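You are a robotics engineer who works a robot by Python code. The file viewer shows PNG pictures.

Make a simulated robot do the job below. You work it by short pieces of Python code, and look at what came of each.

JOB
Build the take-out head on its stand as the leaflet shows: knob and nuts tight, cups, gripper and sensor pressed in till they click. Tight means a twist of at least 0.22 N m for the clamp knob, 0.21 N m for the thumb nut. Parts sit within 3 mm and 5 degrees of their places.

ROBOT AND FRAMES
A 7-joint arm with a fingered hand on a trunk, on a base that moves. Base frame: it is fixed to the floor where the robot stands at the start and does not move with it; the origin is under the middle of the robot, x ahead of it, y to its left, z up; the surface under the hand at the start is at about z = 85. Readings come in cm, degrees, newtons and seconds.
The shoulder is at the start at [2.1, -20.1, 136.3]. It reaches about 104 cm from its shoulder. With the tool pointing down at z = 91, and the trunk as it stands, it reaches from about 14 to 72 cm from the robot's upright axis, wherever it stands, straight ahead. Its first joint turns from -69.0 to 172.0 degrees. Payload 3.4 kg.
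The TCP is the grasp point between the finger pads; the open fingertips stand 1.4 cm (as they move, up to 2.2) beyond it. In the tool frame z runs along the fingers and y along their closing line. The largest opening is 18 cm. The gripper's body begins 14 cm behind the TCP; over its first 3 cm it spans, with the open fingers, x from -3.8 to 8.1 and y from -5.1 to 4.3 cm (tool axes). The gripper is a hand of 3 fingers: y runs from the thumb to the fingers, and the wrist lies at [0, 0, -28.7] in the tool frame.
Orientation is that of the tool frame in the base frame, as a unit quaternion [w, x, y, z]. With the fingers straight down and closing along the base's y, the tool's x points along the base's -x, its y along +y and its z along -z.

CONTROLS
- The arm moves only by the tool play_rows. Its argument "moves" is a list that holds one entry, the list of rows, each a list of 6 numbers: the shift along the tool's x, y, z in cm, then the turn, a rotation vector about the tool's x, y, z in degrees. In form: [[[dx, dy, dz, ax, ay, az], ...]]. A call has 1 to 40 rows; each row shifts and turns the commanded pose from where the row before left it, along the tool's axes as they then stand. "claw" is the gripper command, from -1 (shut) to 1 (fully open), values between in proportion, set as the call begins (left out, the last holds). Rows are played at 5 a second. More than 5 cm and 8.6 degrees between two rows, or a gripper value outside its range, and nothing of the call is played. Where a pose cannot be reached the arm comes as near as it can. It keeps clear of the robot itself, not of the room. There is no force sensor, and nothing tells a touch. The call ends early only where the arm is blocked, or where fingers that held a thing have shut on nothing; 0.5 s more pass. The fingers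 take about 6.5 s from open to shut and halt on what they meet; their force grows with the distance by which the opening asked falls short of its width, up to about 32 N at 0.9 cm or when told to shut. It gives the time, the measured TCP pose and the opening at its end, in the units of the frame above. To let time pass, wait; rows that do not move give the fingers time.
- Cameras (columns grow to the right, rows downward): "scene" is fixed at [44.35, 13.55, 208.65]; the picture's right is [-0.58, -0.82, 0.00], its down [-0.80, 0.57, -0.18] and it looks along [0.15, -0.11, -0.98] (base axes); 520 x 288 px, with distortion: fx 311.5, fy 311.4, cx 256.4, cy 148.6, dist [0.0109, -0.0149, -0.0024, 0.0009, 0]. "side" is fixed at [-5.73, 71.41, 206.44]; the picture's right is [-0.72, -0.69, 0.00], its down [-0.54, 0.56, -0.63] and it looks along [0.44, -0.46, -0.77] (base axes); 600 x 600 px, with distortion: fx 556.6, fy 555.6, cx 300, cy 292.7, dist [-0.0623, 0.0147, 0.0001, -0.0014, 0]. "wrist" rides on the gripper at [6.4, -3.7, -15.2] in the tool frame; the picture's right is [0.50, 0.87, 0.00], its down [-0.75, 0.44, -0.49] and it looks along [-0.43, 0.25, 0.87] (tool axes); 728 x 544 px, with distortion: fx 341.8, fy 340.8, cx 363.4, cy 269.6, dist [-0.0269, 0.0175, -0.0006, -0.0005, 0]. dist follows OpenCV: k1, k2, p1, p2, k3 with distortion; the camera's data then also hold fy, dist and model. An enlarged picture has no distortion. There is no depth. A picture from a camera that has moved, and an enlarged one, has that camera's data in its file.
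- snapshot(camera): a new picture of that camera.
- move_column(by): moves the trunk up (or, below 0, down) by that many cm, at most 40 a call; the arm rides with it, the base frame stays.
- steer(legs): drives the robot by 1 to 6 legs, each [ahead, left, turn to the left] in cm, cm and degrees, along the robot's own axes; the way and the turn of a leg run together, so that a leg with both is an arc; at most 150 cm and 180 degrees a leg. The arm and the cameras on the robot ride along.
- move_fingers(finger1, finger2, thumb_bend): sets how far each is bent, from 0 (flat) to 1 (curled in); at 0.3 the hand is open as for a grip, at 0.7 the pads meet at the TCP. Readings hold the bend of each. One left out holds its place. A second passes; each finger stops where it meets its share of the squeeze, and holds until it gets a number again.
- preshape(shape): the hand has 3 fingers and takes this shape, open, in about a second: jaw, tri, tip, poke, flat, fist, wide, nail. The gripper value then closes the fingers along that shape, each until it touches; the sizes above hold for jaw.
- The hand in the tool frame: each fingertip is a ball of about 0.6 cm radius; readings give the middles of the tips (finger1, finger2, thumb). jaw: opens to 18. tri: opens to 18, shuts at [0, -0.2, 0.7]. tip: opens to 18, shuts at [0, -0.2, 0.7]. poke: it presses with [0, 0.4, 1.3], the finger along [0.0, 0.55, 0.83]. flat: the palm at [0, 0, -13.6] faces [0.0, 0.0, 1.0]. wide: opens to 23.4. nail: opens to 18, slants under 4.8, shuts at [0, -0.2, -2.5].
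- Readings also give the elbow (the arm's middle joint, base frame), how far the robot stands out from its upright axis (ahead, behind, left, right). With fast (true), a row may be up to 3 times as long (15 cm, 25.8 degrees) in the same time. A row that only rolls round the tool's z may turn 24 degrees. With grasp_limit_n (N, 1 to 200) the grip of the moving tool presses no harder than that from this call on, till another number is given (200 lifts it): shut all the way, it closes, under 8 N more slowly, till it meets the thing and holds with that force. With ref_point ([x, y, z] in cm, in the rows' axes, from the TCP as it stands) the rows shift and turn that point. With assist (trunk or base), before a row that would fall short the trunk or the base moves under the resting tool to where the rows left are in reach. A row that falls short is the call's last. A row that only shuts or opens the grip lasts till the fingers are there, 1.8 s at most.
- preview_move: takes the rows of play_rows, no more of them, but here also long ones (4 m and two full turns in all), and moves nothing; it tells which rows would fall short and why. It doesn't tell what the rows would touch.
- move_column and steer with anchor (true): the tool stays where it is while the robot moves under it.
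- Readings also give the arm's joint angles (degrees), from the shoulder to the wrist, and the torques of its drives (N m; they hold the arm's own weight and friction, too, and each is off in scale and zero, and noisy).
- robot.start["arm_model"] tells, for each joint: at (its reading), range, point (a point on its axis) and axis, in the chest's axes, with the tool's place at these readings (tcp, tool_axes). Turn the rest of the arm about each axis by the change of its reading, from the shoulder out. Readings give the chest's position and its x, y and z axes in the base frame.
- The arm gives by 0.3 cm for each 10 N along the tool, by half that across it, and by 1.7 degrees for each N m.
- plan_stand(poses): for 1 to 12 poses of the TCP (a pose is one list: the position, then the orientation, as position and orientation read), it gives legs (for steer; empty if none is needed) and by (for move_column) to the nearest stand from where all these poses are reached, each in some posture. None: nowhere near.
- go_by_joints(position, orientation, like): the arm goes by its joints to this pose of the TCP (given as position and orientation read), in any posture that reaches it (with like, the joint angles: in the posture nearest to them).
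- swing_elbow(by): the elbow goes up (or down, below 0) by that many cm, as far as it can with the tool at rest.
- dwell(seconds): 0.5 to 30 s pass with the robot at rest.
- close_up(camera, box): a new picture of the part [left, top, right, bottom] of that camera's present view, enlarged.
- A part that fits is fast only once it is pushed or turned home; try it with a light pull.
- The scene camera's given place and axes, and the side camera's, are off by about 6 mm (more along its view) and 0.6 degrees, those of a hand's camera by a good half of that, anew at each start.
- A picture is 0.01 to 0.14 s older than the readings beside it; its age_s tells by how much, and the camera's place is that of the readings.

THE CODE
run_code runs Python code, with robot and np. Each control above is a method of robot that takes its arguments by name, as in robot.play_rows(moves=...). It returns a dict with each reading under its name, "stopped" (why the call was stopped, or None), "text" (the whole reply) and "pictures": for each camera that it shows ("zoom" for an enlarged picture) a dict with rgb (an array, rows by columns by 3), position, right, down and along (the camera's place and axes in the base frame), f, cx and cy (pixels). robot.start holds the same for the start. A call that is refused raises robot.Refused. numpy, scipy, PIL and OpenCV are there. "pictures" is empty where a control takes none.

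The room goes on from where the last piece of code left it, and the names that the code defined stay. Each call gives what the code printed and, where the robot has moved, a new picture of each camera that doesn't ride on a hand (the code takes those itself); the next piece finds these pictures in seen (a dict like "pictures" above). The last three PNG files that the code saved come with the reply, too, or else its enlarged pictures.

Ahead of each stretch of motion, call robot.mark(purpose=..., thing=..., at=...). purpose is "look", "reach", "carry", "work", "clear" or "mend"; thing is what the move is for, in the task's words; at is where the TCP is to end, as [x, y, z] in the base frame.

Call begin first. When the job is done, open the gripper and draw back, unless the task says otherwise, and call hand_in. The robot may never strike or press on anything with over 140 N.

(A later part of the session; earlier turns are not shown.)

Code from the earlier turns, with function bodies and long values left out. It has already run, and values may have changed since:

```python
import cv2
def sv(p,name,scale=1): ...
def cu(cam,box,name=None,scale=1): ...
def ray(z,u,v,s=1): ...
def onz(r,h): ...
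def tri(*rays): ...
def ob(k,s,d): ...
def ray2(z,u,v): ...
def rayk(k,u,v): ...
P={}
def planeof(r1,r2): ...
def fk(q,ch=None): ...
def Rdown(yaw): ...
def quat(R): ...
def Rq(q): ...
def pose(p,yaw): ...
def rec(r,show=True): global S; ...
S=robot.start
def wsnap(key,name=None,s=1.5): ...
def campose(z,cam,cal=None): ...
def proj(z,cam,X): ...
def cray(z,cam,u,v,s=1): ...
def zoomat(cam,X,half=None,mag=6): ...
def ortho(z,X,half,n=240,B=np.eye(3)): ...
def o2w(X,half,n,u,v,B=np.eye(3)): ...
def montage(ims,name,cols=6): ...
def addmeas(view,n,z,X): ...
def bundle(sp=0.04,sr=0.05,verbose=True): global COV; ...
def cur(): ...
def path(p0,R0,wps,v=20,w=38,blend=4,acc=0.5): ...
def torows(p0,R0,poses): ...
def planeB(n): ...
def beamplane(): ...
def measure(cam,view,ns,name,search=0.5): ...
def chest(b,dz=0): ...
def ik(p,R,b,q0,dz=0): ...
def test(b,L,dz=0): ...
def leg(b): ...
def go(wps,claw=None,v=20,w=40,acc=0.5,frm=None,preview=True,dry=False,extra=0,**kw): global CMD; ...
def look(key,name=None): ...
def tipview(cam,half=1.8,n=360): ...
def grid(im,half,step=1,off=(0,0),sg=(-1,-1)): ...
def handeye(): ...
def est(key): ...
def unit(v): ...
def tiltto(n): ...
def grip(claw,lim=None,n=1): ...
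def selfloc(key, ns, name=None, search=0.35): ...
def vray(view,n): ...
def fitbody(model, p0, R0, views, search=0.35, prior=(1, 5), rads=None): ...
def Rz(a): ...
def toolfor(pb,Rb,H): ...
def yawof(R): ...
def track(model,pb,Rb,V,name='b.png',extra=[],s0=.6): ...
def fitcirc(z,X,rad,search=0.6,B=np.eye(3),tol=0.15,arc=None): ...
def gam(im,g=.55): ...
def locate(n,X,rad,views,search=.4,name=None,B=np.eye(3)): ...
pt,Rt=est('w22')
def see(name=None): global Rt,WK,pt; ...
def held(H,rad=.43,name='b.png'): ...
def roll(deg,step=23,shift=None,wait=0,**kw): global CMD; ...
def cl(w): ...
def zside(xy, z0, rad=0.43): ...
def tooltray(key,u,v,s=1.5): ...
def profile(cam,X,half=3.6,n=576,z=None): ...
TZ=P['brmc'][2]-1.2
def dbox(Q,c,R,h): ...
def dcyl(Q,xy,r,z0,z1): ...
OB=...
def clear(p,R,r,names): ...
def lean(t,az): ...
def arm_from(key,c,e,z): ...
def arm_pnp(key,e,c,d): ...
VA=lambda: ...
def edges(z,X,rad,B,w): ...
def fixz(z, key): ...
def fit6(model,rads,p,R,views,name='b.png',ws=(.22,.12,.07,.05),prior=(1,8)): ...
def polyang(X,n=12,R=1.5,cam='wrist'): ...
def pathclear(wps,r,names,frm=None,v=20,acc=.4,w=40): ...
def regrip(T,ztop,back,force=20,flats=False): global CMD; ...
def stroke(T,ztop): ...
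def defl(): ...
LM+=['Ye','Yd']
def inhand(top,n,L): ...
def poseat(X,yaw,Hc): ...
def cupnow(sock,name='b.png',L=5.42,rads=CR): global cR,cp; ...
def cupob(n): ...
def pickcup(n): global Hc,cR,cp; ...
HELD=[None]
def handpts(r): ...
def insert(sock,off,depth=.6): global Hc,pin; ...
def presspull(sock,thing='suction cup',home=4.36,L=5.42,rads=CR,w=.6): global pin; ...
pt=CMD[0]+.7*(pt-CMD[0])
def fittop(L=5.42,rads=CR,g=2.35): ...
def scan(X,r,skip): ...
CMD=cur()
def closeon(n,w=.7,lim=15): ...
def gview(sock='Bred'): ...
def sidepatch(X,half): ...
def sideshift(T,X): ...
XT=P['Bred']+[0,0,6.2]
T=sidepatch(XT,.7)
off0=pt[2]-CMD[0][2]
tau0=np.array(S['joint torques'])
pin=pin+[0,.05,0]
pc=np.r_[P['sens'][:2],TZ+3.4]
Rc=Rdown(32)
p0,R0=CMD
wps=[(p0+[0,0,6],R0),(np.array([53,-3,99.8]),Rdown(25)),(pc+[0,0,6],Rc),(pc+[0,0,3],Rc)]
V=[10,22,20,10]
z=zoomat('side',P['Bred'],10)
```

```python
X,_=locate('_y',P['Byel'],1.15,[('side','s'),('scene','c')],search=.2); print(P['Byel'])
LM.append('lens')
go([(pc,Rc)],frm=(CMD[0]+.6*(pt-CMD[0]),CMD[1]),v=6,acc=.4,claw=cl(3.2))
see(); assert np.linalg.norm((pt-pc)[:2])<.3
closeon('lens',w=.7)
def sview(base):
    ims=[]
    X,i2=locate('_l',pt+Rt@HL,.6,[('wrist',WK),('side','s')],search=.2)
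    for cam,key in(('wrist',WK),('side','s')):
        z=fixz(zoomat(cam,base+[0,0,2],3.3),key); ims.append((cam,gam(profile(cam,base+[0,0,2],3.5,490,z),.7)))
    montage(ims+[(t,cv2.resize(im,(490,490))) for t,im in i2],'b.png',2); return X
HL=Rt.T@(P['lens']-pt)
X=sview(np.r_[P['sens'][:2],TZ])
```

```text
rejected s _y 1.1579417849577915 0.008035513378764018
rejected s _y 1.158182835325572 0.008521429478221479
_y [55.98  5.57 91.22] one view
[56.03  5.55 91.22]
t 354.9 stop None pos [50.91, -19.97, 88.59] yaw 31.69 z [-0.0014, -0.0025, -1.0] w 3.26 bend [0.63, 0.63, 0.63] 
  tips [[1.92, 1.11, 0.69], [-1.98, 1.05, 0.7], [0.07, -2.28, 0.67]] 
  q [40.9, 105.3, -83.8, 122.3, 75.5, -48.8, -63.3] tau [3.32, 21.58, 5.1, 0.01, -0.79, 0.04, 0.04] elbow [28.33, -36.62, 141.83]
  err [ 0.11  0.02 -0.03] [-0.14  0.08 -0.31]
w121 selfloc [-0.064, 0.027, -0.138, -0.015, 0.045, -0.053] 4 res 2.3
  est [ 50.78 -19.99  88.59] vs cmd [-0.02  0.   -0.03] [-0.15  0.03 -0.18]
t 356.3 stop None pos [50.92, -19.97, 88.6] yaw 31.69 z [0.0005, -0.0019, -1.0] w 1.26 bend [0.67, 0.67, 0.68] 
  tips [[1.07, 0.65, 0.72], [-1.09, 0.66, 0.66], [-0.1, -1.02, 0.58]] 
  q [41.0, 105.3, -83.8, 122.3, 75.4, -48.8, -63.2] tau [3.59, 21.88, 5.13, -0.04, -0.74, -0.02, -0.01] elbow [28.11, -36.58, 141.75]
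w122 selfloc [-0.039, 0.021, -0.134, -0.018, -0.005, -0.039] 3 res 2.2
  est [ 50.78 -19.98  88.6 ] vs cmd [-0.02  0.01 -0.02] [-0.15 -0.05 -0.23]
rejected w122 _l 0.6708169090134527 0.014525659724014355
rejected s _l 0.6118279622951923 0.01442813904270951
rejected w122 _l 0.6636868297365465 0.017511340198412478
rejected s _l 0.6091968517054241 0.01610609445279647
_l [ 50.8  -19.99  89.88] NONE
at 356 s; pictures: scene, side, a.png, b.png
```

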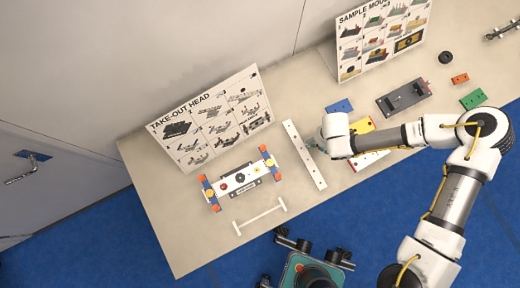

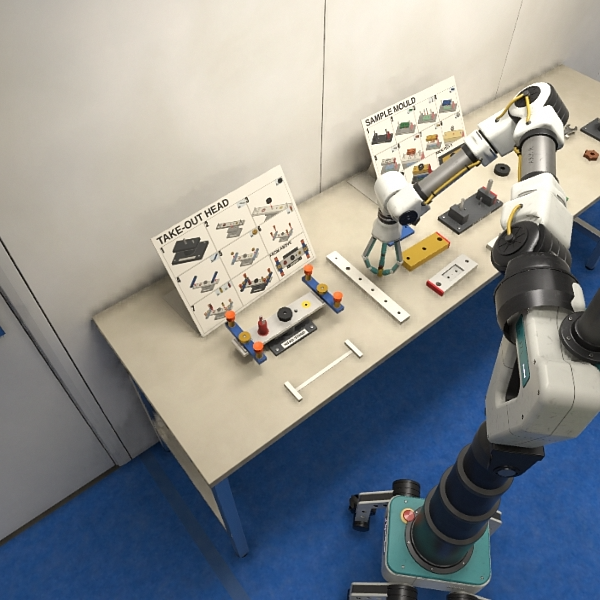

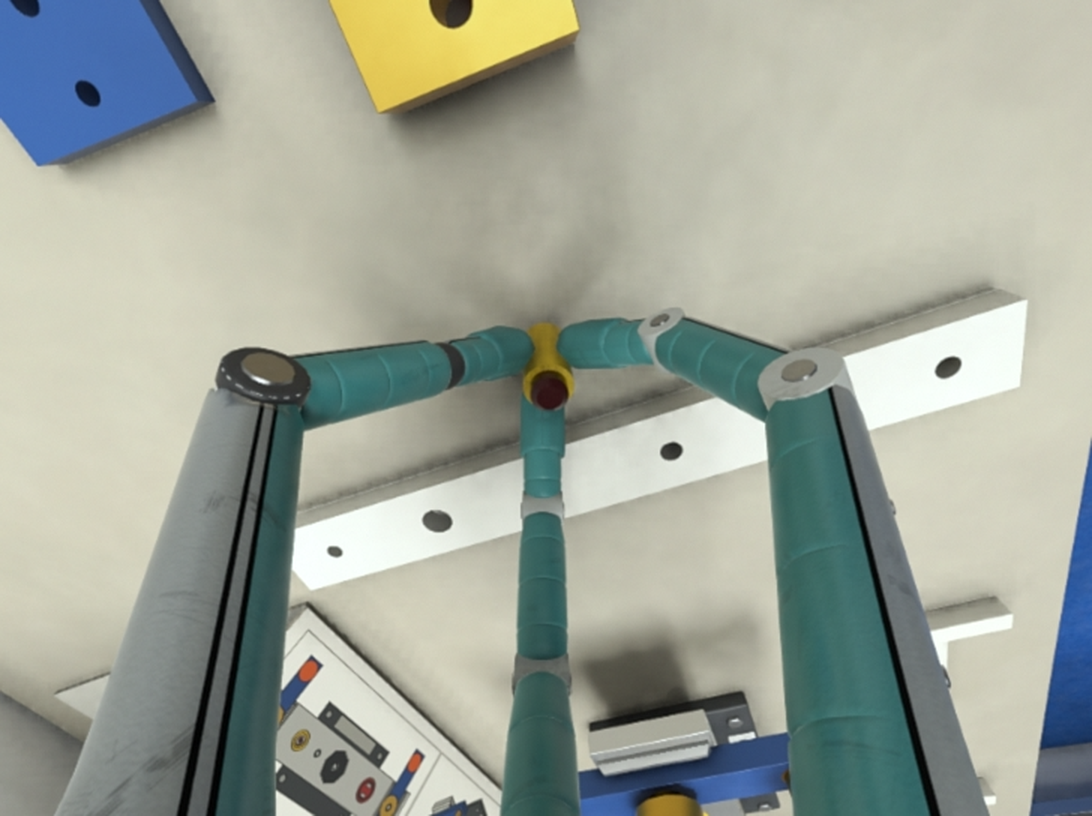

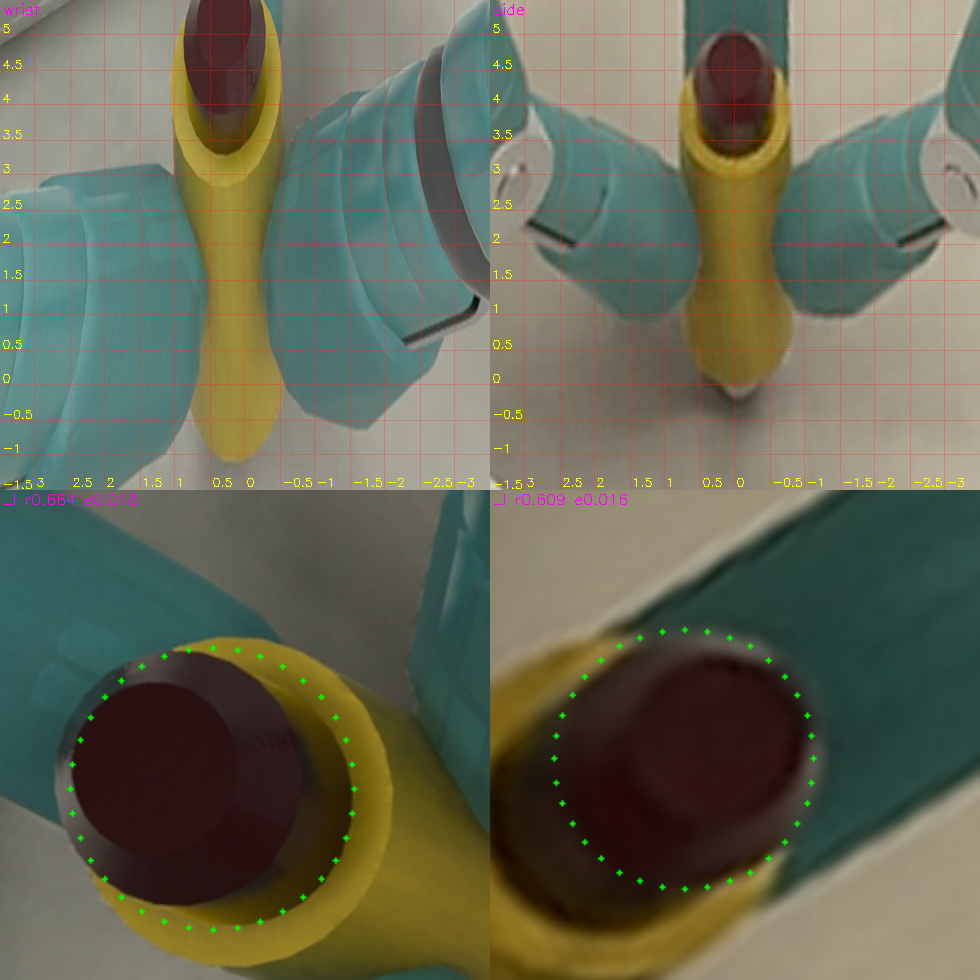

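```python
SM={'rim':np.array([0,0,4.66]),'bt':np.array([0,0,4.2]),'bb':np.array([0,0,1.02])}; SR={'rim':.6,'bt':.8,'bb':.8}
def fitsens(p,n,name='c.png'):
    return fit6(SM,SR,np.array(p,float),tiltto(n),[('wrist',WK,['rim','bt','bb']),('side','s',['rim','bt','bb'])],name,ws=(.1,.07,.05),prior=(.3,3))
sp,sR=fitsens(np.r_[P['sens'][:2]+[-.1,.03],TZ+.06],unit(np.array([-.015,.06,1])))
print(Rt.T@(sp-pt),Rt.T@sR[:,2])
```

```text
fit6 [ 50.7  -20.02  85.27] yaw 0.02 n [-0.0155, 0.0706, 0.9974] med 0.98 [('rim', 57), ('bt', 57), ('bb', 51), ('rim', 30), ('bt', 42), ('bb', 33)]
[0.09 0.02 3.33] [-0.02  0.07 -1.  ]
at 356 s; pictures: c.png
```

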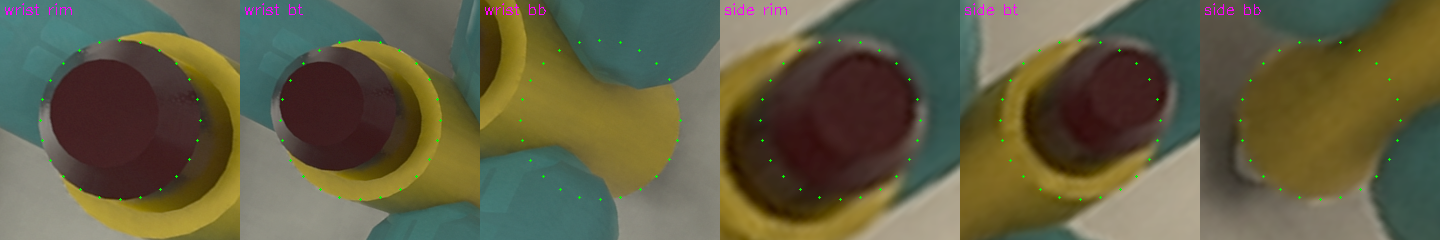

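```python
Hc=(Rt.T@(sp-pt),Rt.T@sR[:,2])
best=[]
for y in(35,40,45,50,55,60,65):
    p2,R2=poseat(P['Byel']-[0,0,1.15],y,Hc); o=[n for n in OB if n not in('beam','sens')]
    c=clear(p2,R2,2.1,o); n=min(c,key=c.get); print(y,n,c[n]); best.append((c[n]-.01*abs(y-43),y))
y=max(best)[1]; assert max(best)[0]>.5
HELD[0]=.8
p2,R2=poseat(P['Byel']+[0,0,.6],y,Hc)
wps=[(pt+[0,.3,6],Rt),(np.array([53.8,-6,99.5]),R2),(np.r_[p2[:2]+[-.1,-.8],99.2],R2),(p2+[0,0,1.8],R2),(p2,R2)]
V=[14,20,18,10,5]
assert pathclear(wps,1.1,o,v=V,acc=.45)>.8
robot.mark(purpose='carry',thing='sensor',at=[float(x) for x in p2-[0,0,1.6]])
go(wps,frm=(pt,Rt),v=V,acc=.45)
LM.remove('Byel')
see('a.png')
def sview():
    global sp,sR
    sp,sR=fitsens(pt+Rt@Hc[0],Rt@Hc[1]); print('tip-sock',sp-P['Byel']); ims=[]
    for cam,key in(('wrist',WK),('side','s')):
        z=fixz(zoomat(cam,sp+[0,0,2],3),key)
        ims.append((cam+' ring',grid(gam(ortho(z,P['Byel'],1.5,480,np.eye(3)),.8),1.5,.25,(0,0))))
        ims.append((cam,gam(profile(cam,P['Byel']+[0,0,1.5],3,480,z),.8)))
    montage(ims,'b.png',2)
sview()
```

```text
35 cup1 0.44
40 cup1 0.38
45 cup1 0.44
50 cup1 0.62
55 cup1 0.91
60 knob 1.21
65 knob 1.25
clear {'knob': 2.93, 'sB': 1.96, 'nutY': 1.69, 'rack': 2.45, 'cup1': 2.2, 'cup4': 2.46}
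t 359.7 stop None pos [56.33, 5.42, 95.15] yaw 60.19 z [-0.0523, 0.0505, -0.9974] w 1.33 bend [0.68, 0.68, 0.68] 
  tips [[1.14, 0.61, 0.59], [-1.04, 0.61, 0.69], [-0.02, -0.89, 0.63]] 
  q [52.4, 77.0, -66.4, 118.8, 79.8, -80.2, -74.5] tau [12.28, 14.66, 6.54, 1.12, -0.98, 0.09, -0.02] elbow [39.0, -27.4, 130.02]
  err [ 0.09 -0.02  0.  ] [-0.13  0.41  0.17]
w123 selfloc [-0.018, -0.042, -0.028, 0.103, 0.086, -0.063] 6 res 1.9
  est [56.18  5.49 95.26] vs cmd [-0.06  0.06  0.11] [-0.11  0.31  0.32]
fit6 [55.96  5.58 91.99] yaw -0.01 n [-0.0015, 0.0055, 1.0] med 0.92 [('rim', 57), ('bt', 56), ('bb', 42), ('rim', 44), ('bt', 45), ('bb', 17)]
tip-sock [-0.07  0.03  0.77]
at 360 s; pictures: scene, side, a.png, c.png, b.png
```

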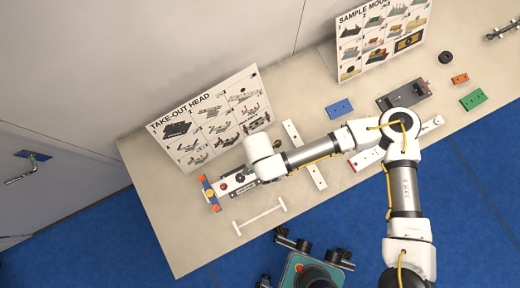

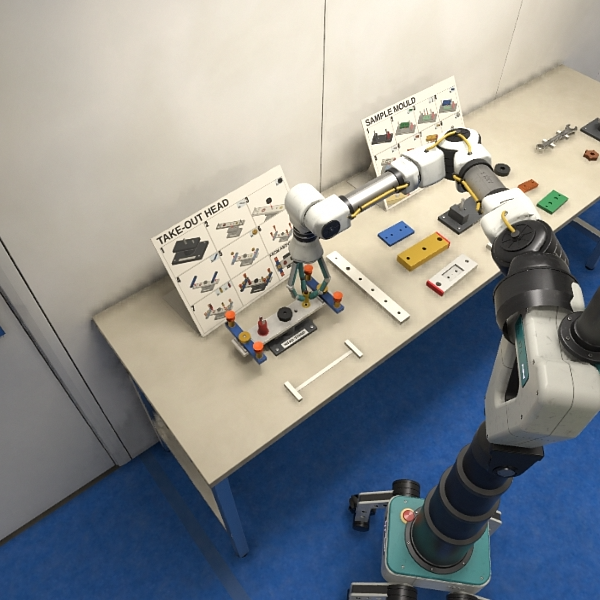

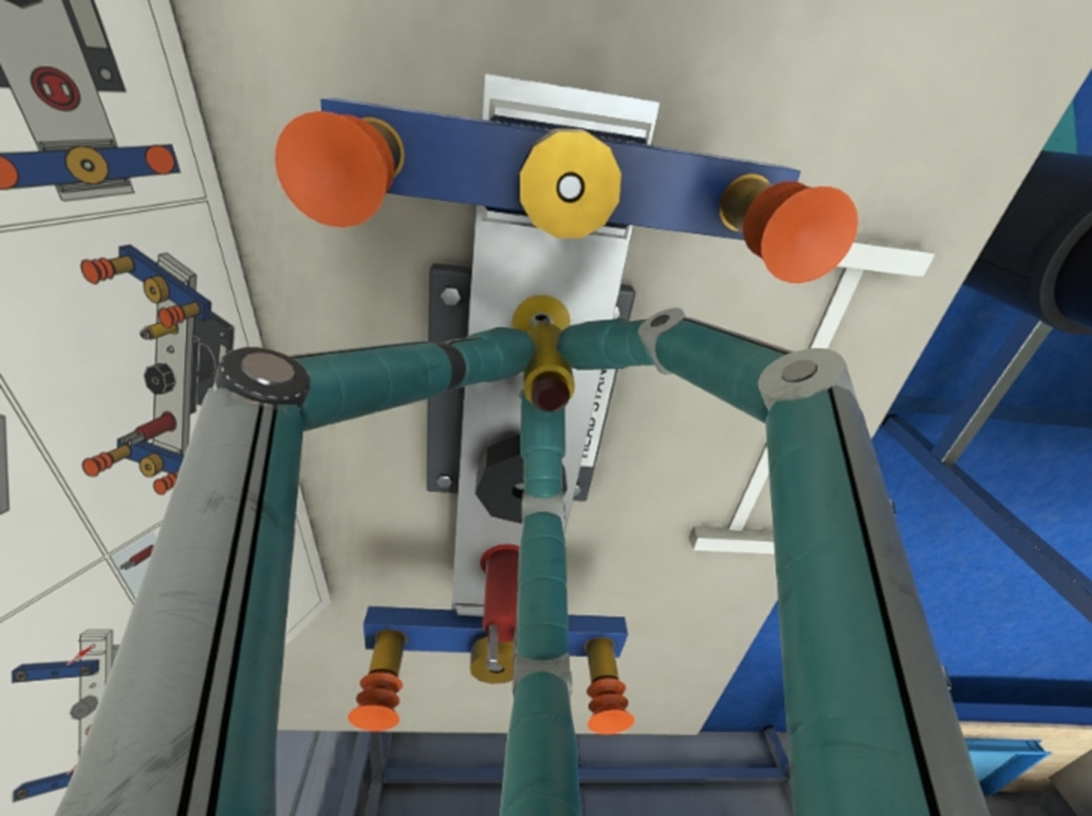

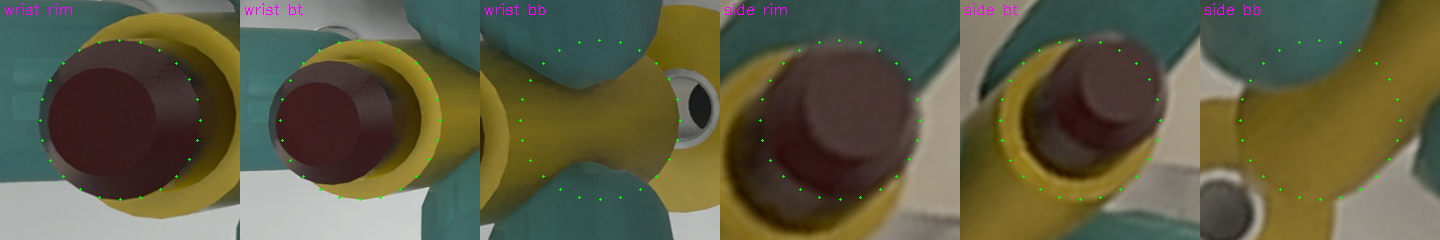

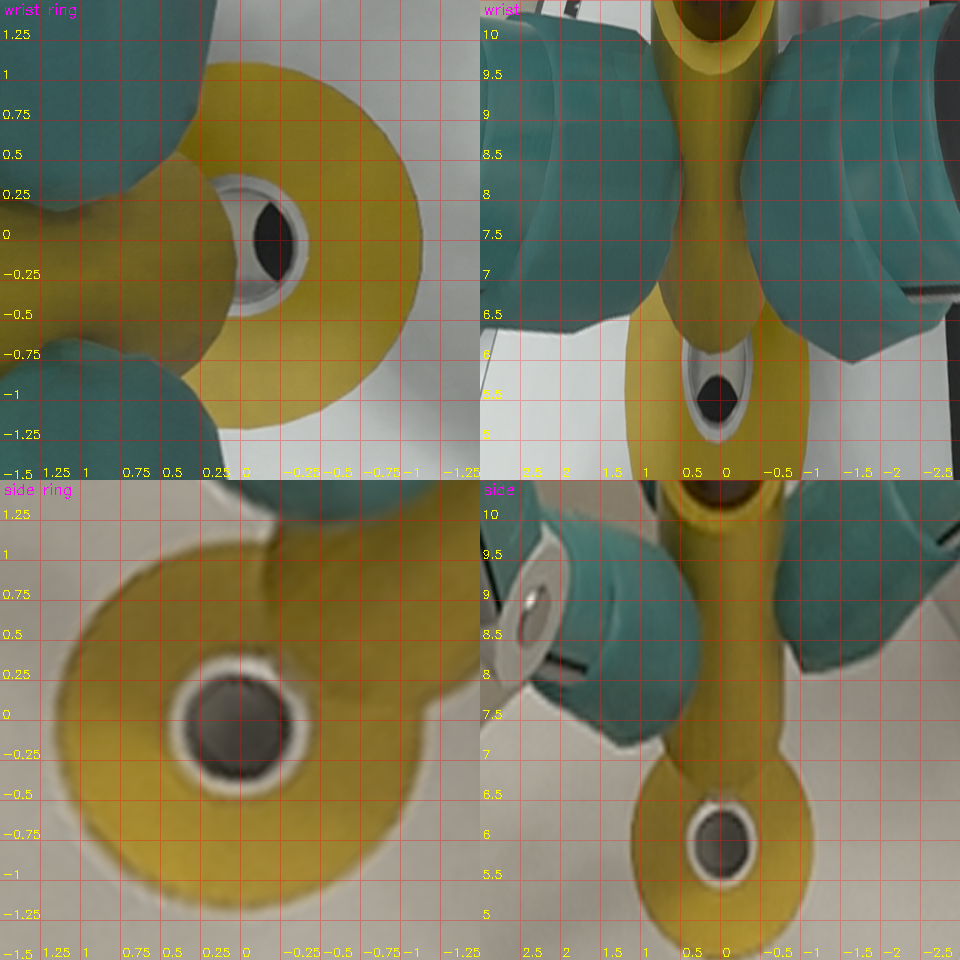

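```python
P['Byel']=P['Byel']+[-.035,.01,0]
Hc=(Rt.T@(sp-pt),Rt.T@sR[:,2])
pin=pt-np.array([-.02,.01,.77])
go([(pin+[0,0,.3],Rt),(pin-[0,0,.6],Rt)],frm=(pt,Rt),v=1.5,acc=.2)
see(); sview()
```

```text
t 361.2 stop None pos [56.24, 5.42, 93.75] yaw 60.19 z [-0.0523, 0.0505, -0.9974] w 1.32 bend [0.68, 0.68, 0.68] 
  tips [[0.98, 0.67, 0.55], [-0.99, 0.64, 0.75], [-0.02, -0.89, 0.63]] 
  q [51.2, 76.4, -67.1, 117.9, 78.5, -78.7, -74.7] tau [12.36, 14.39, 6.64, 1.04, -0.96, 0.11, -0.07] elbow [39.28, -27.23, 129.62]
  err [ 0.04 -0.06 -0.14] [-0.02  0.1  -0.15]
w124 selfloc [0.076, -0.128, 0.016, 0.126, 0.141, -0.092] 5 res 2.3
  est [56.22  5.47 93.85] vs cmd [ 0.01 -0.01 -0.05] [ 0.03  0.04 -0.02]
fit6 [55.98  5.54 90.57] yaw 0.38 n [-0.0025, 0.0123, 0.9999] med 1.13 [('rim', 59), ('bt', 54), ('bb', 47), ('rim', 45), ('bt', 46), ('bb', 19)]
tip-sock [-0.02 -0.02 -0.65]
at 361 s; pictures: scene, side, c.png, b.png
```

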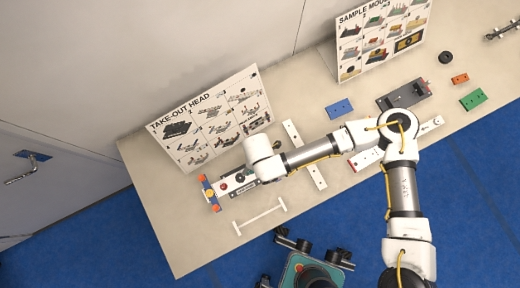

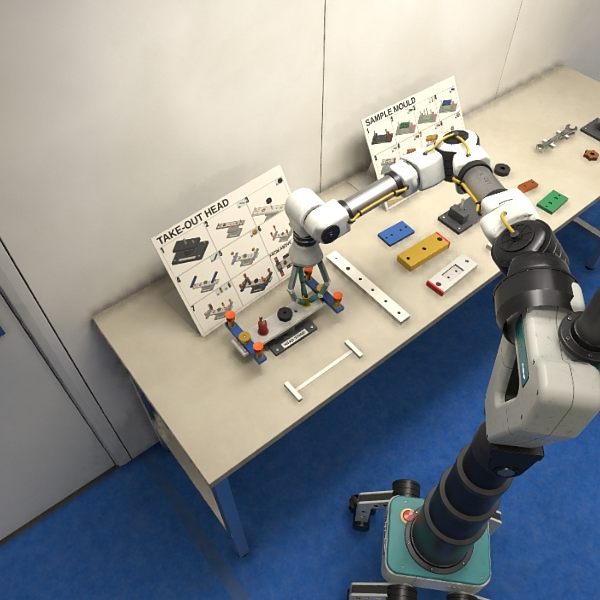

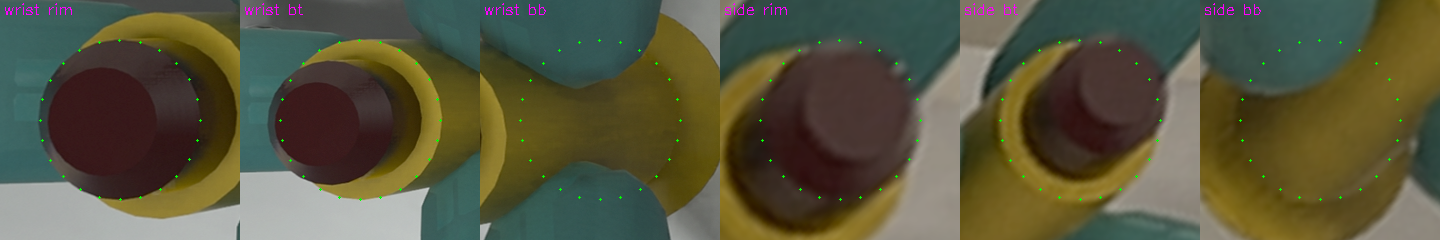

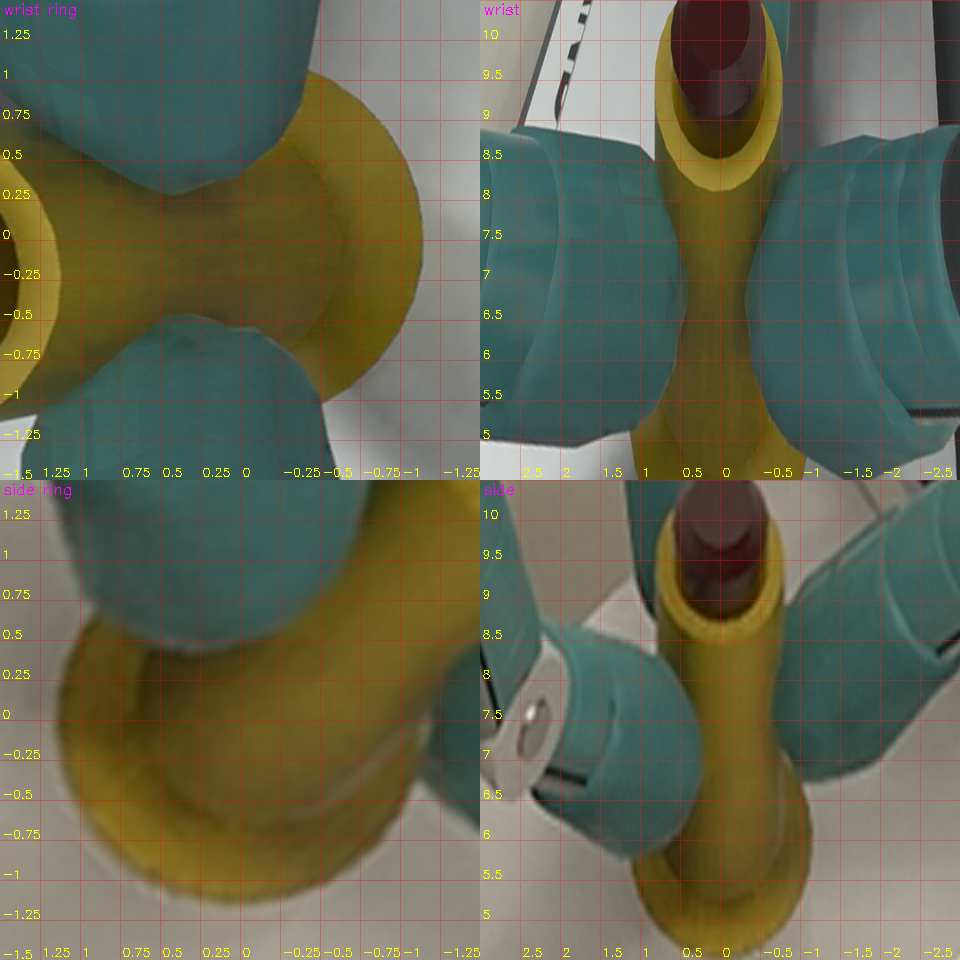

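```python
XT=P['Byel']+[0,0,3.7]; T=sidepatch(XT,.8); off0=pt[2]-CMD[0][2]; tau0=np.array(S['joint torques']); z0=sp[2]
robot.mark(purpose='work',thing='sensor',at=[float(x) for x in pin-[0,0,1.0]])
go([(pin-[0,0,1.75],CMD[1])],v=1.2,acc=.2,claw=cl(.6),grasp_limit_n=30)
see(); Hk=Hc; Hc=(Hc[0]-[0,0,.12],Hc[1]); sview(); Hc=Hk
s1=sideshift(T,XT); print('deflection',pt[2]-CMD[0][2]-off0,np.array(S['joint torques'])-tau0)
assert sp[2]-P['Byel'][2]<-.93
z1=sp[2]
go([(pin+[0,0,-.6+(z1-z0)+.15],CMD[1])],v=1.2,acc=.4)
see(); sview(); s2=sideshift(T,XT); print('deflection',pt[2]-CMD[0][2]-off0,np.array(S['joint torques'])-tau0,'rise',sp[2]-z1)
```

```text
t 362.7 stop None pos [56.4, 5.52, 93.39] yaw 60.20 z [-0.0462, 0.0518, -0.9976] w 1.45 bend [0.68, 0.68, 0.68] 
  tips [[1.0, 0.55, 0.55], [-1.03, 0.71, 0.53], [-0.01, -0.77, 0.47]] 
  q [50.7, 76.0, -67.2, 117.2, 77.9, -78.2, -74.9] tau [7.55, 10.59, 3.49, -0.08, -0.29, 0.54, -0.09] elbow [39.35, -27.08, 129.48]
  err [0.2  0.04 0.65] [ 0.05 -0.25 -0.16]
w125 selfloc [-0.105, -0.042, -0.064, 0.093, 0.12, -0.105] 5 res 2.0
  est [56.28  5.45 93.38] vs cmd [ 0.07 -0.03  0.64] [ 0.03 -0.24 -0.08]
fit6 [55.97  5.55 90.26] yaw -0.02 n [0.0041, 0.006, 1.0] med 1.12 [('rim', 58), ('bt', 54), ('bb', 45), ('rim', 44), ('bt', 45), ('bb', 28)]
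tip-sock [-0.02 -0.01 -0.97]
side: rise -0.25 left 0.00 score 0.99
deflection 0.6820522411643708 [-4.81 -3.8  -3.15 -1.12  0.67  0.43 -0.02]
t 364.2 stop None pos [56.27, 5.41, 93.47] yaw 60.20 z [-0.0506, 0.0515, -0.9974] w 1.38 bend [0.68, 0.68, 0.68] 
  tips [[1.0, 0.55, 0.55], [-0.97, 0.59, 0.67], [-0.01, -0.83, 0.57]] 
  q [50.8, 76.1, -67.1, 117.6, 78.2, -78.5, -74.8] tau [14.13, 14.88, 7.37, 1.74, -0.66, 0.21, 0.08] elbow [39.17, -26.94, 129.31]
  err [ 0.07 -0.07 -0.26] [ 0.03  0.   -0.15]
w126 selfloc [0.059, 0.075, 0.232, 0.077, 0.079, -0.064] 5 res 3.9
  est [56.26  5.44 93.47] vs cmd [ 0.06 -0.04 -0.25] [-0.04  0.11  0.01]
fit6 [55.95  5.56 90.26] yaw 0.00 n [0.0103, 0.0026, 0.9999] med 1.03 [('rim', 57), ('bt', 54), ('bb', 46), ('rim', 45), ('bt', 45), ('bb', 32)]
tip-sock [-0.05 -0.   -0.96]
side: rise -0.25 left 0.00 score 0.99
deflection -0.2086571597145621 [1.77 0.49 0.73 0.7  0.3  0.1  0.15] rise 0.005987374674845114
at 364 s; pictures: scene, side, c.png, b.png
```

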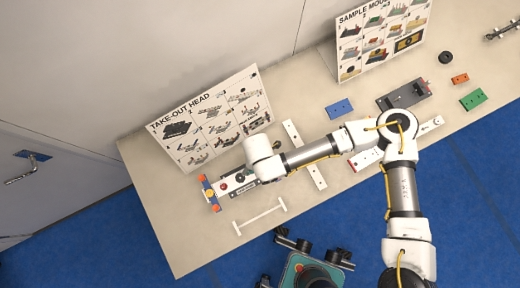

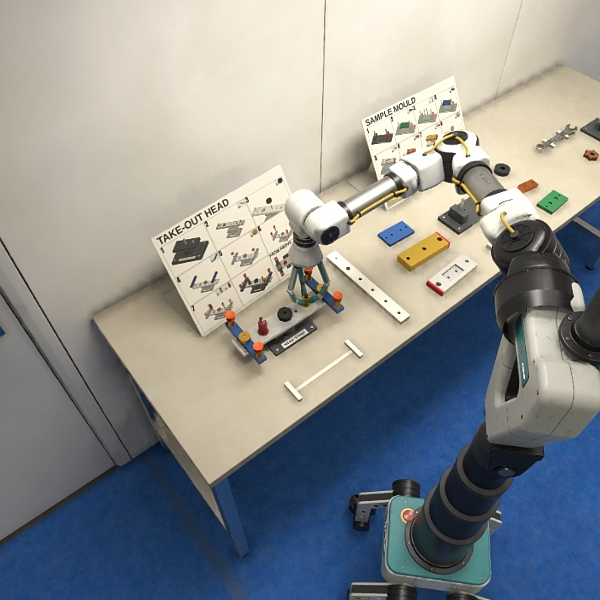

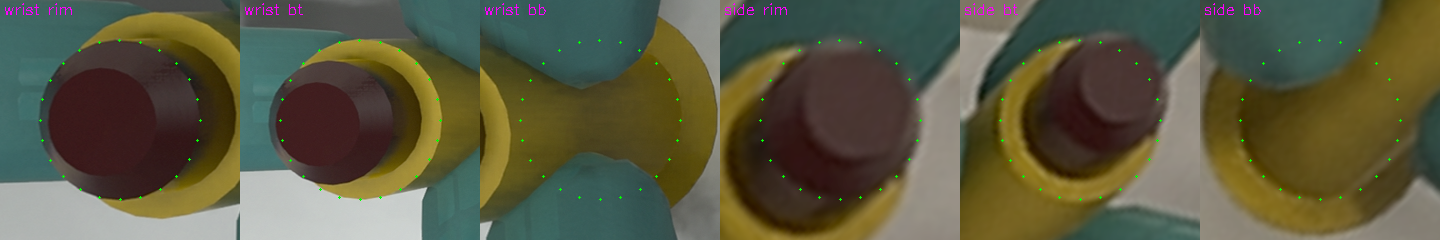

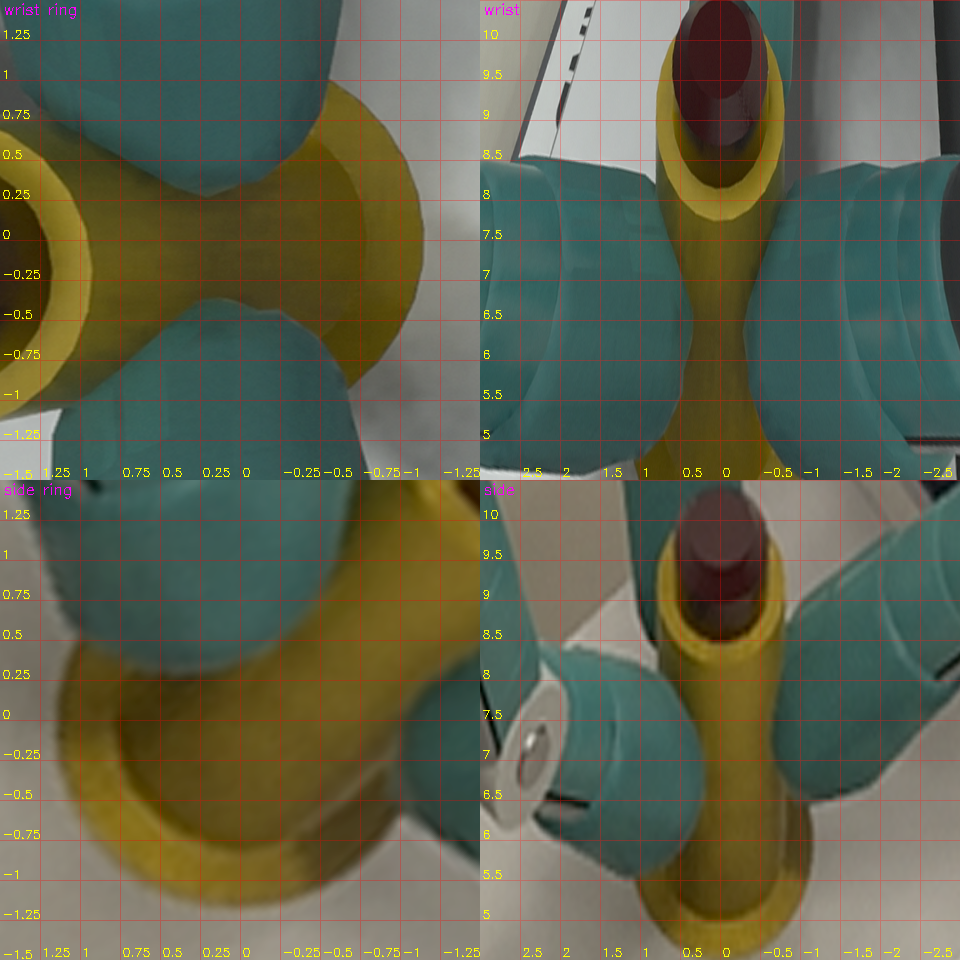

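```python
P['sens']=sp+[0,0,4.85]; HELD[0]=None
OB['sens']=lambda Q: dcyl(Q,P['sens'],.8,91.2,95.15)
p0,R0=CMD; pe=np.array([52,-8,110.]); Re_=Rdown(52)
wps=[(p0+[0,0,7],R0),(pe,Re_)]
assert pathclear(wps,2.2,list(OB),frm=CMD,v=[12,16],acc=.4)>.5
go(wps,v=[12,16],acc=.4,dry=True)
robot.mark(purpose='clear',thing='sensor',at=[float(x) for x in pe])
grip(cl(3.2),n=1)
go(wps[:1],v=12,acc=.4)
go(wps[1:],v=12,acc=.5,claw=cl(9))
see('a.png')
C=(P['Bred']+P['Byel'])/2
z=zoomat('side',C+[0,0,1],17); sv(z,'b.png',1.7)
z=zoomat('scene',C,17); sv(z,'c.png',2.2)
```

```text
clear {'beam': 0.75, 'knob': 1.43, 'sB': 2.96, 'armY': 2.26, 'nutY': 1.85, 'sens': 0.55, 'cup1': 1.43, 'cup4': 1.37}
11 every row is in reach
fingertips at the last pose, as now bent (base frame): [[50.9, -8.5, 109.3], [52.2, -6.9, 109.3], [52.7, -8.6, 109.3]]
t 365.7 stop None pos [56.3, 5.54, 93.69] yaw 60.20 z [-0.0499, 0.0542, -0.9973] w 3.23 bend [0.63, 0.63, 0.63] 
  tips [[1.89, 1.01, 0.69], [-1.92, 1.09, 0.67], [0.01, -2.21, 0.76]] 
  q [50.9, 76.2, -67.0, 117.7, 78.3, -78.6, -74.7] tau [12.12, 15.96, 6.65, 0.77, -0.86, 0.08, -0.08] elbow [39.17, -26.94, 129.31]
t 367.2 stop None pos [56.31, 5.38, 100.61] yaw 60.20 z [-0.0499, 0.0542, -0.9973] w 3.23 bend [0.63, 0.63, 0.63] 
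  tips [[1.89, 1.01, 0.69], [-1.92, 1.09, 0.67], [0.01, -2.21, 0.76]] 
  q [55.8, 78.4, -62.1, 121.0, 84.5, -86.2, -74.1] tau [12.86, 13.16, 6.71, 0.43, -0.77, 0.01, -0.05] elbow [38.94, -27.85, 131.33]
  err [ 0.11 -0.1  -0.12] [ 0.19 -0.04 -0.16]
t 369.7 stop None pos [52.01, -8.13, 109.93] yaw 52.05 z [0.0009, -0.0018, -1.0] w 8.95 bend [0.5, 0.5, 0.5] 
  tips [[4.39, 2.46, 0.73], [-4.41, 2.51, 0.67], [-0.03, -5.07, 0.7]] 
  q [60.7, 102.4, -59.6, 132.9, 95.1, -87.1, -74.7] tau [5.8, 13.63, 6.1, -1.08, -0.88, -0.09, -0.08] elbow [28.57, -36.35, 140.47]
  err [ 0.01 -0.13 -0.07] [-0.1  -0.05  0.05]
w127 selfloc [-0.096, 0.016, 0.074, 0.066, 0.013, -0.112] 10 res 1.9
  est [ 52.    -8.15 109.9 ] vs cmd [ 0.   -0.15 -0.1 ] [-0.05  0.    0.  ]
at 370 s; pictures: scene, side, a.png, b.png, c.png
```

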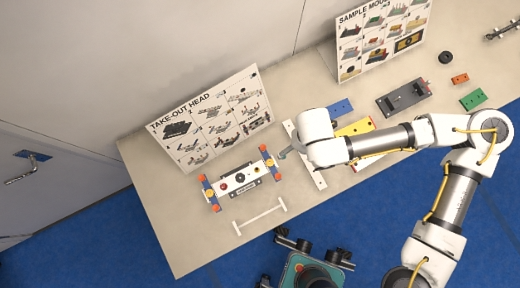

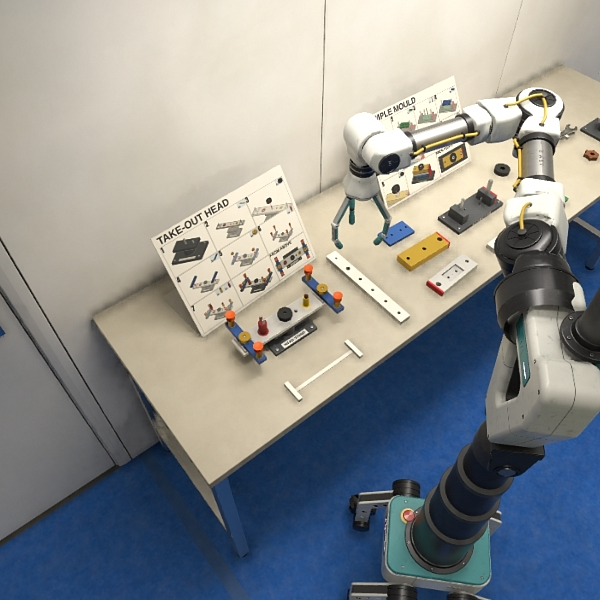

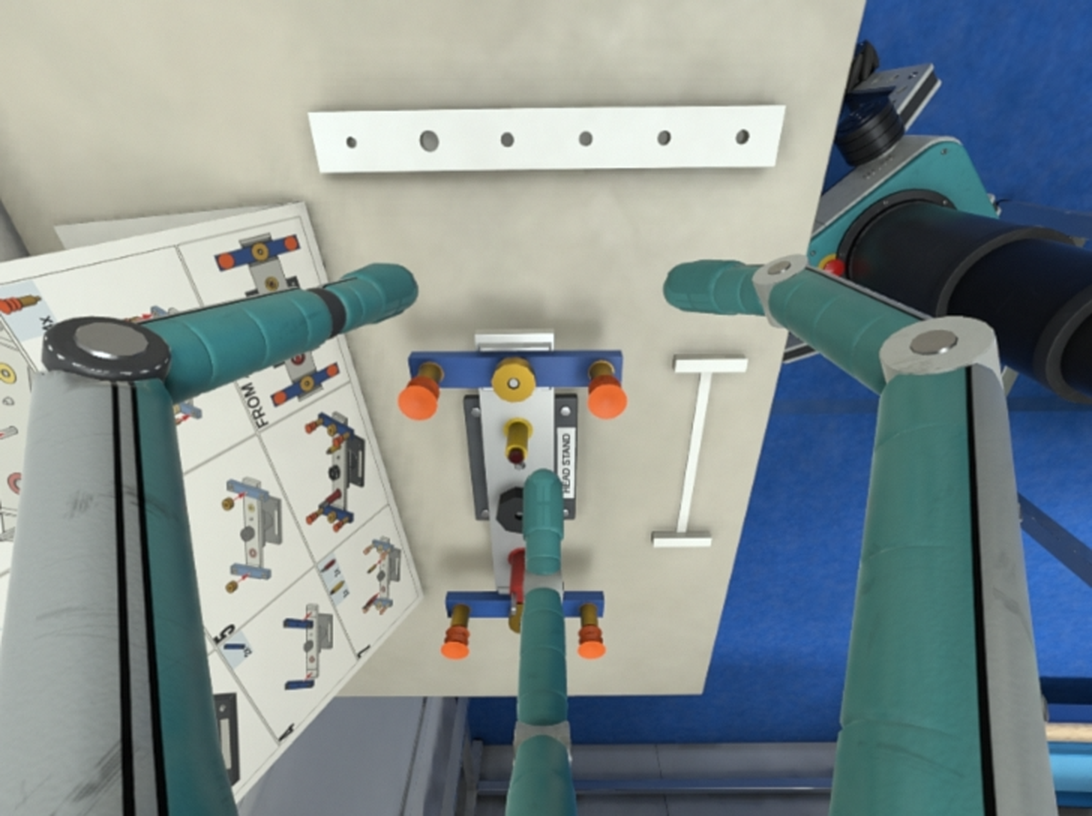

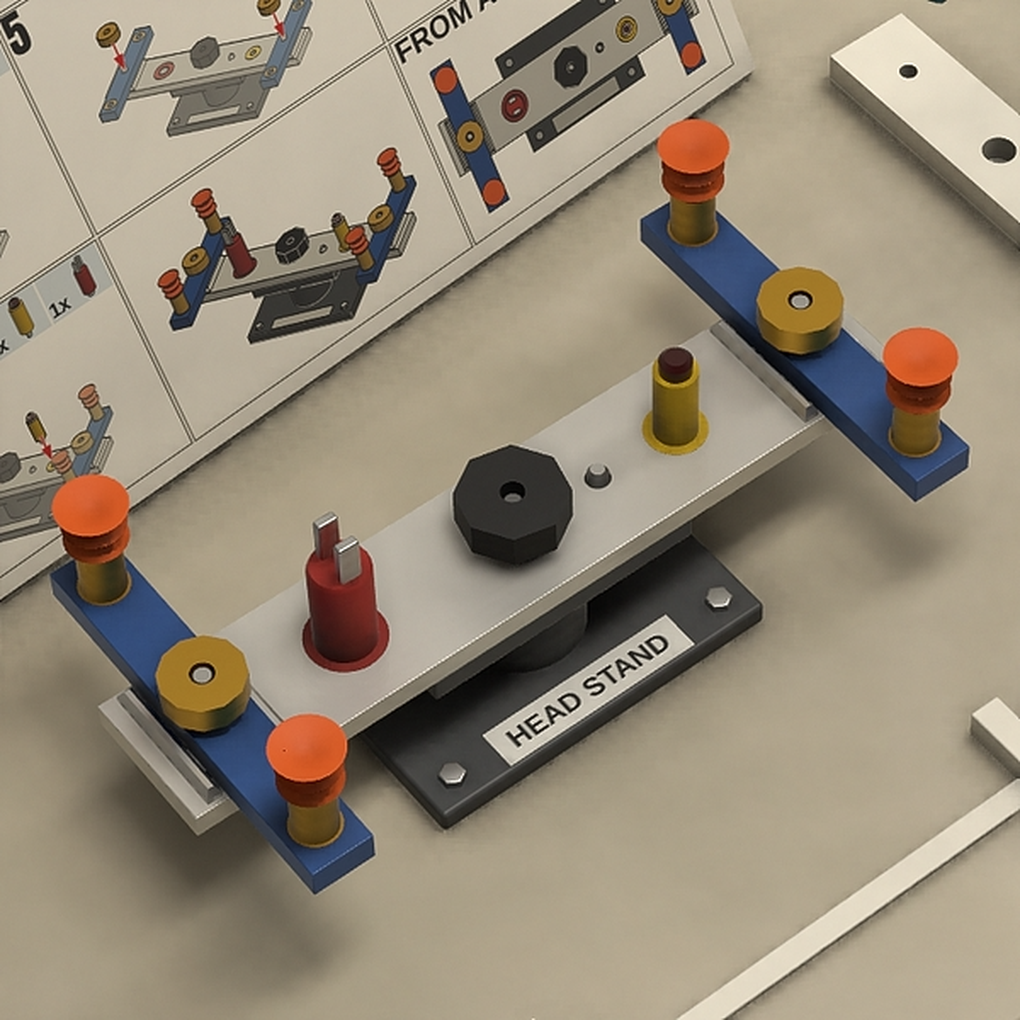

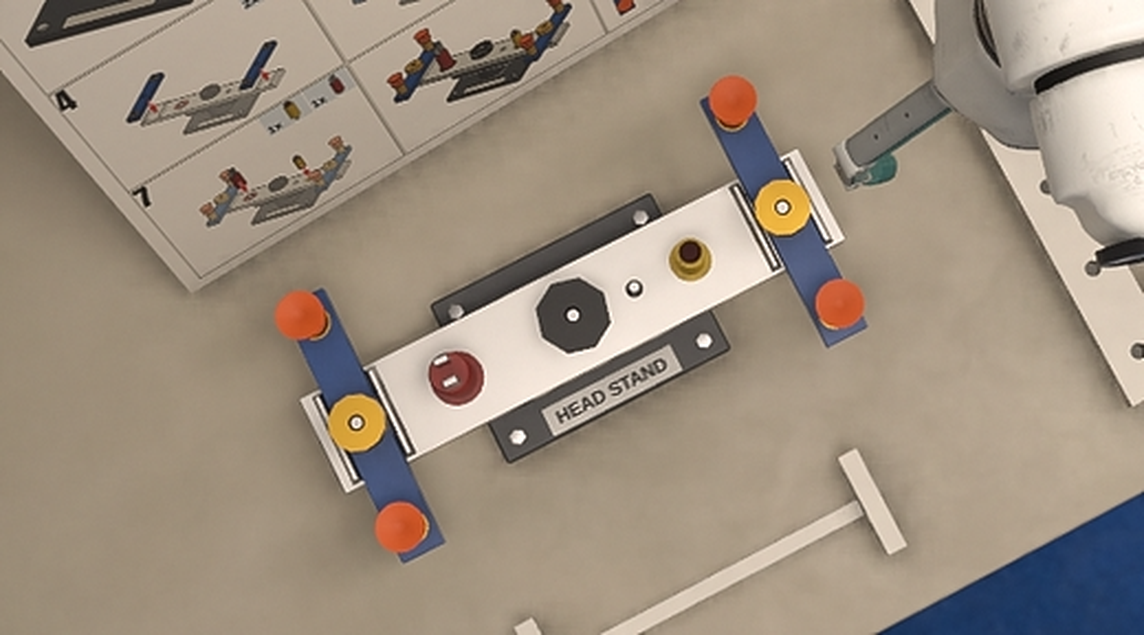

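```python
for n,s in(('cup1','Yd'),('cup2','Rd'),('cup3','Re'),('cup4','Ye')):
    X,_=locate('_c',P[n],1.255,[('wrist',WK),('side','s'),('scene','c')][:2],search=.25); print(n,X-P[s])
sideshift(T,XT)
from PIL import Image
a=robot.start['pictures']['side']['rgb']; b=robot.snapshot(camera='side')['pictures']['side']['rgb']
Image.fromarray(np.hstack([a,b])).save('a.png')
a=robot.start['pictures']['scene']['rgb']; b=robot.snapshot(camera='scene')['pictures']['scene']['rgb']
Image.fromarray(cv2.resize(np.vstack([a,b]),None,fx=2,fy=2,interpolation=cv2.INTER_CUBIC)).save('b.png')
```

```text
_c [61.11 -0.73 96.74] [0.004978716228847833, 0.004978716228864032]
cup1 [-0.01 -0.01  4.28]
_c [64.55 24.02 96.74] [0.002824486510319957, 0.002824486510320384]
cup2 [-0.    0.02  4.28]
_c [52.66 25.67 96.74] [0.0017097086760817588, 0.001709708676085652]
cup3 [-0.01 -0.01  4.31]
_c [49.21  0.89 96.73] [0.0010821715031867473, 0.0010821715031861011]
cup4 [-0.02  0.02  4.31]
side: rise -0.24 left 0.00 score 0.87
at 370 s; pictures: a.png, b.png
```

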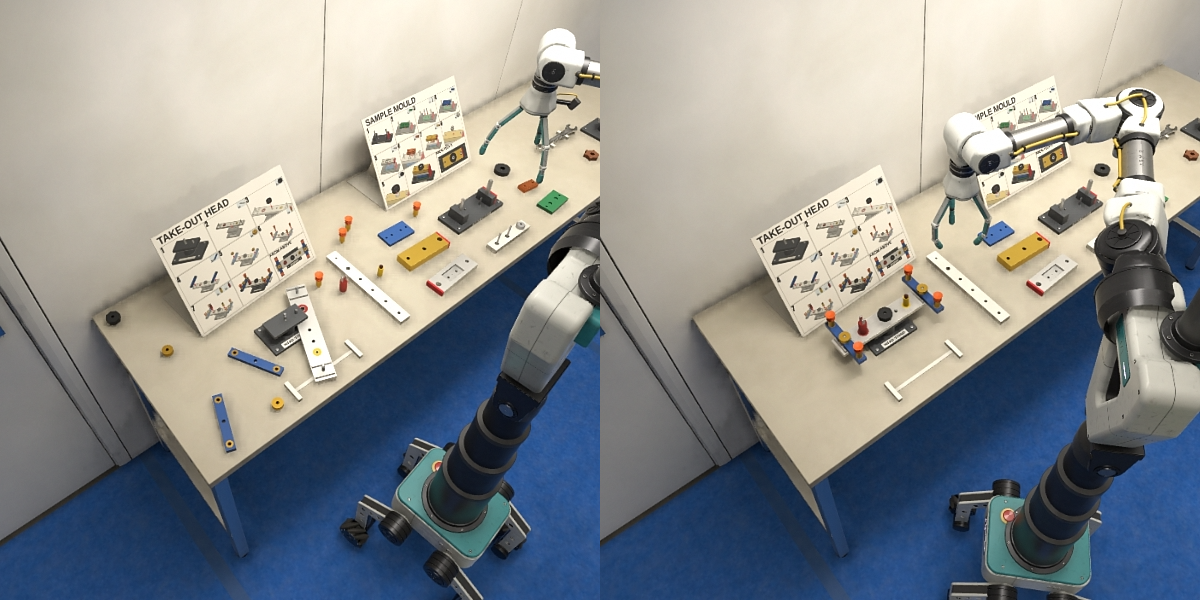

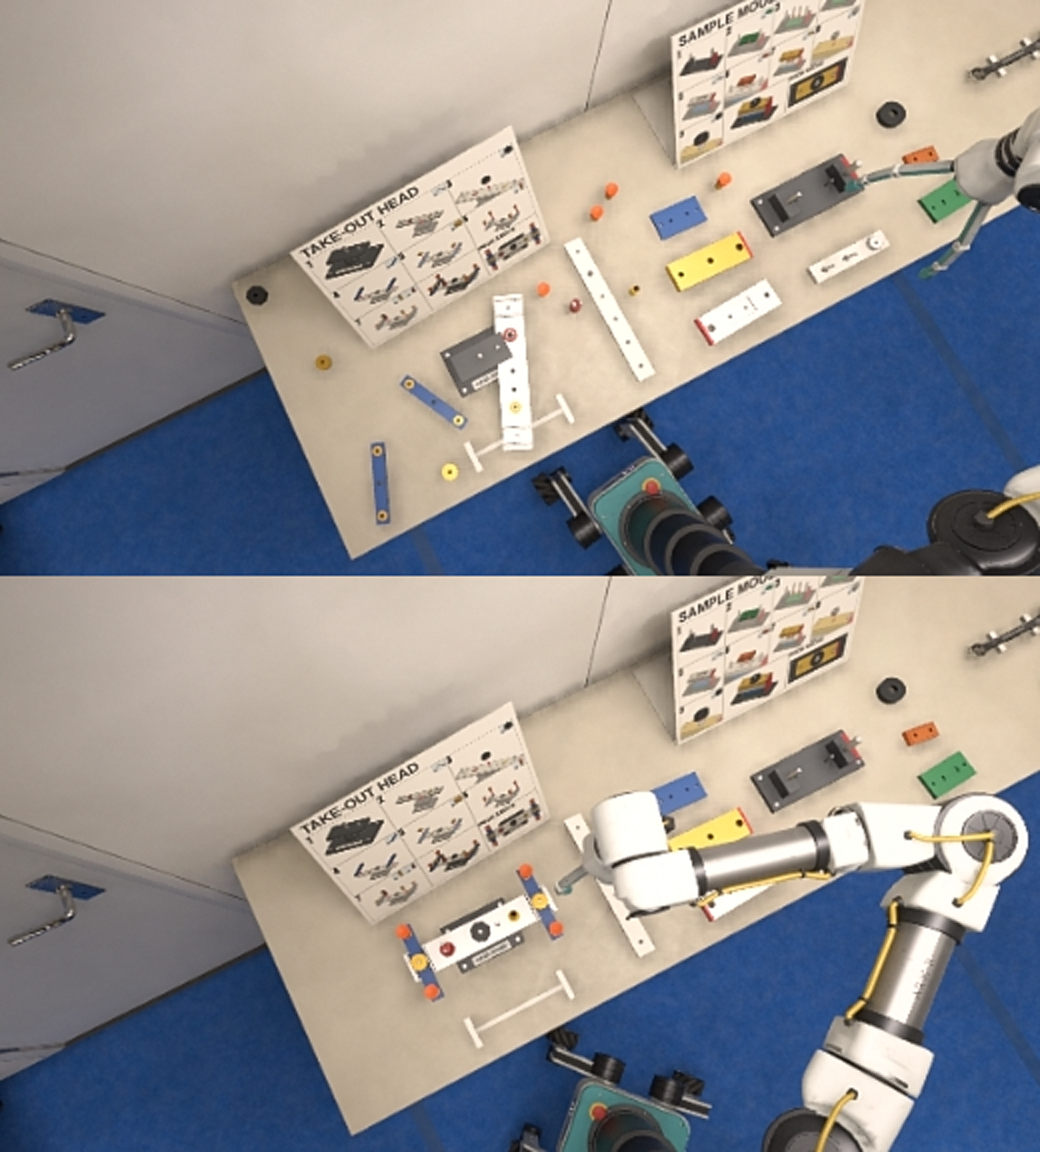

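Request:
hand_in()

```text
Handed in.
```

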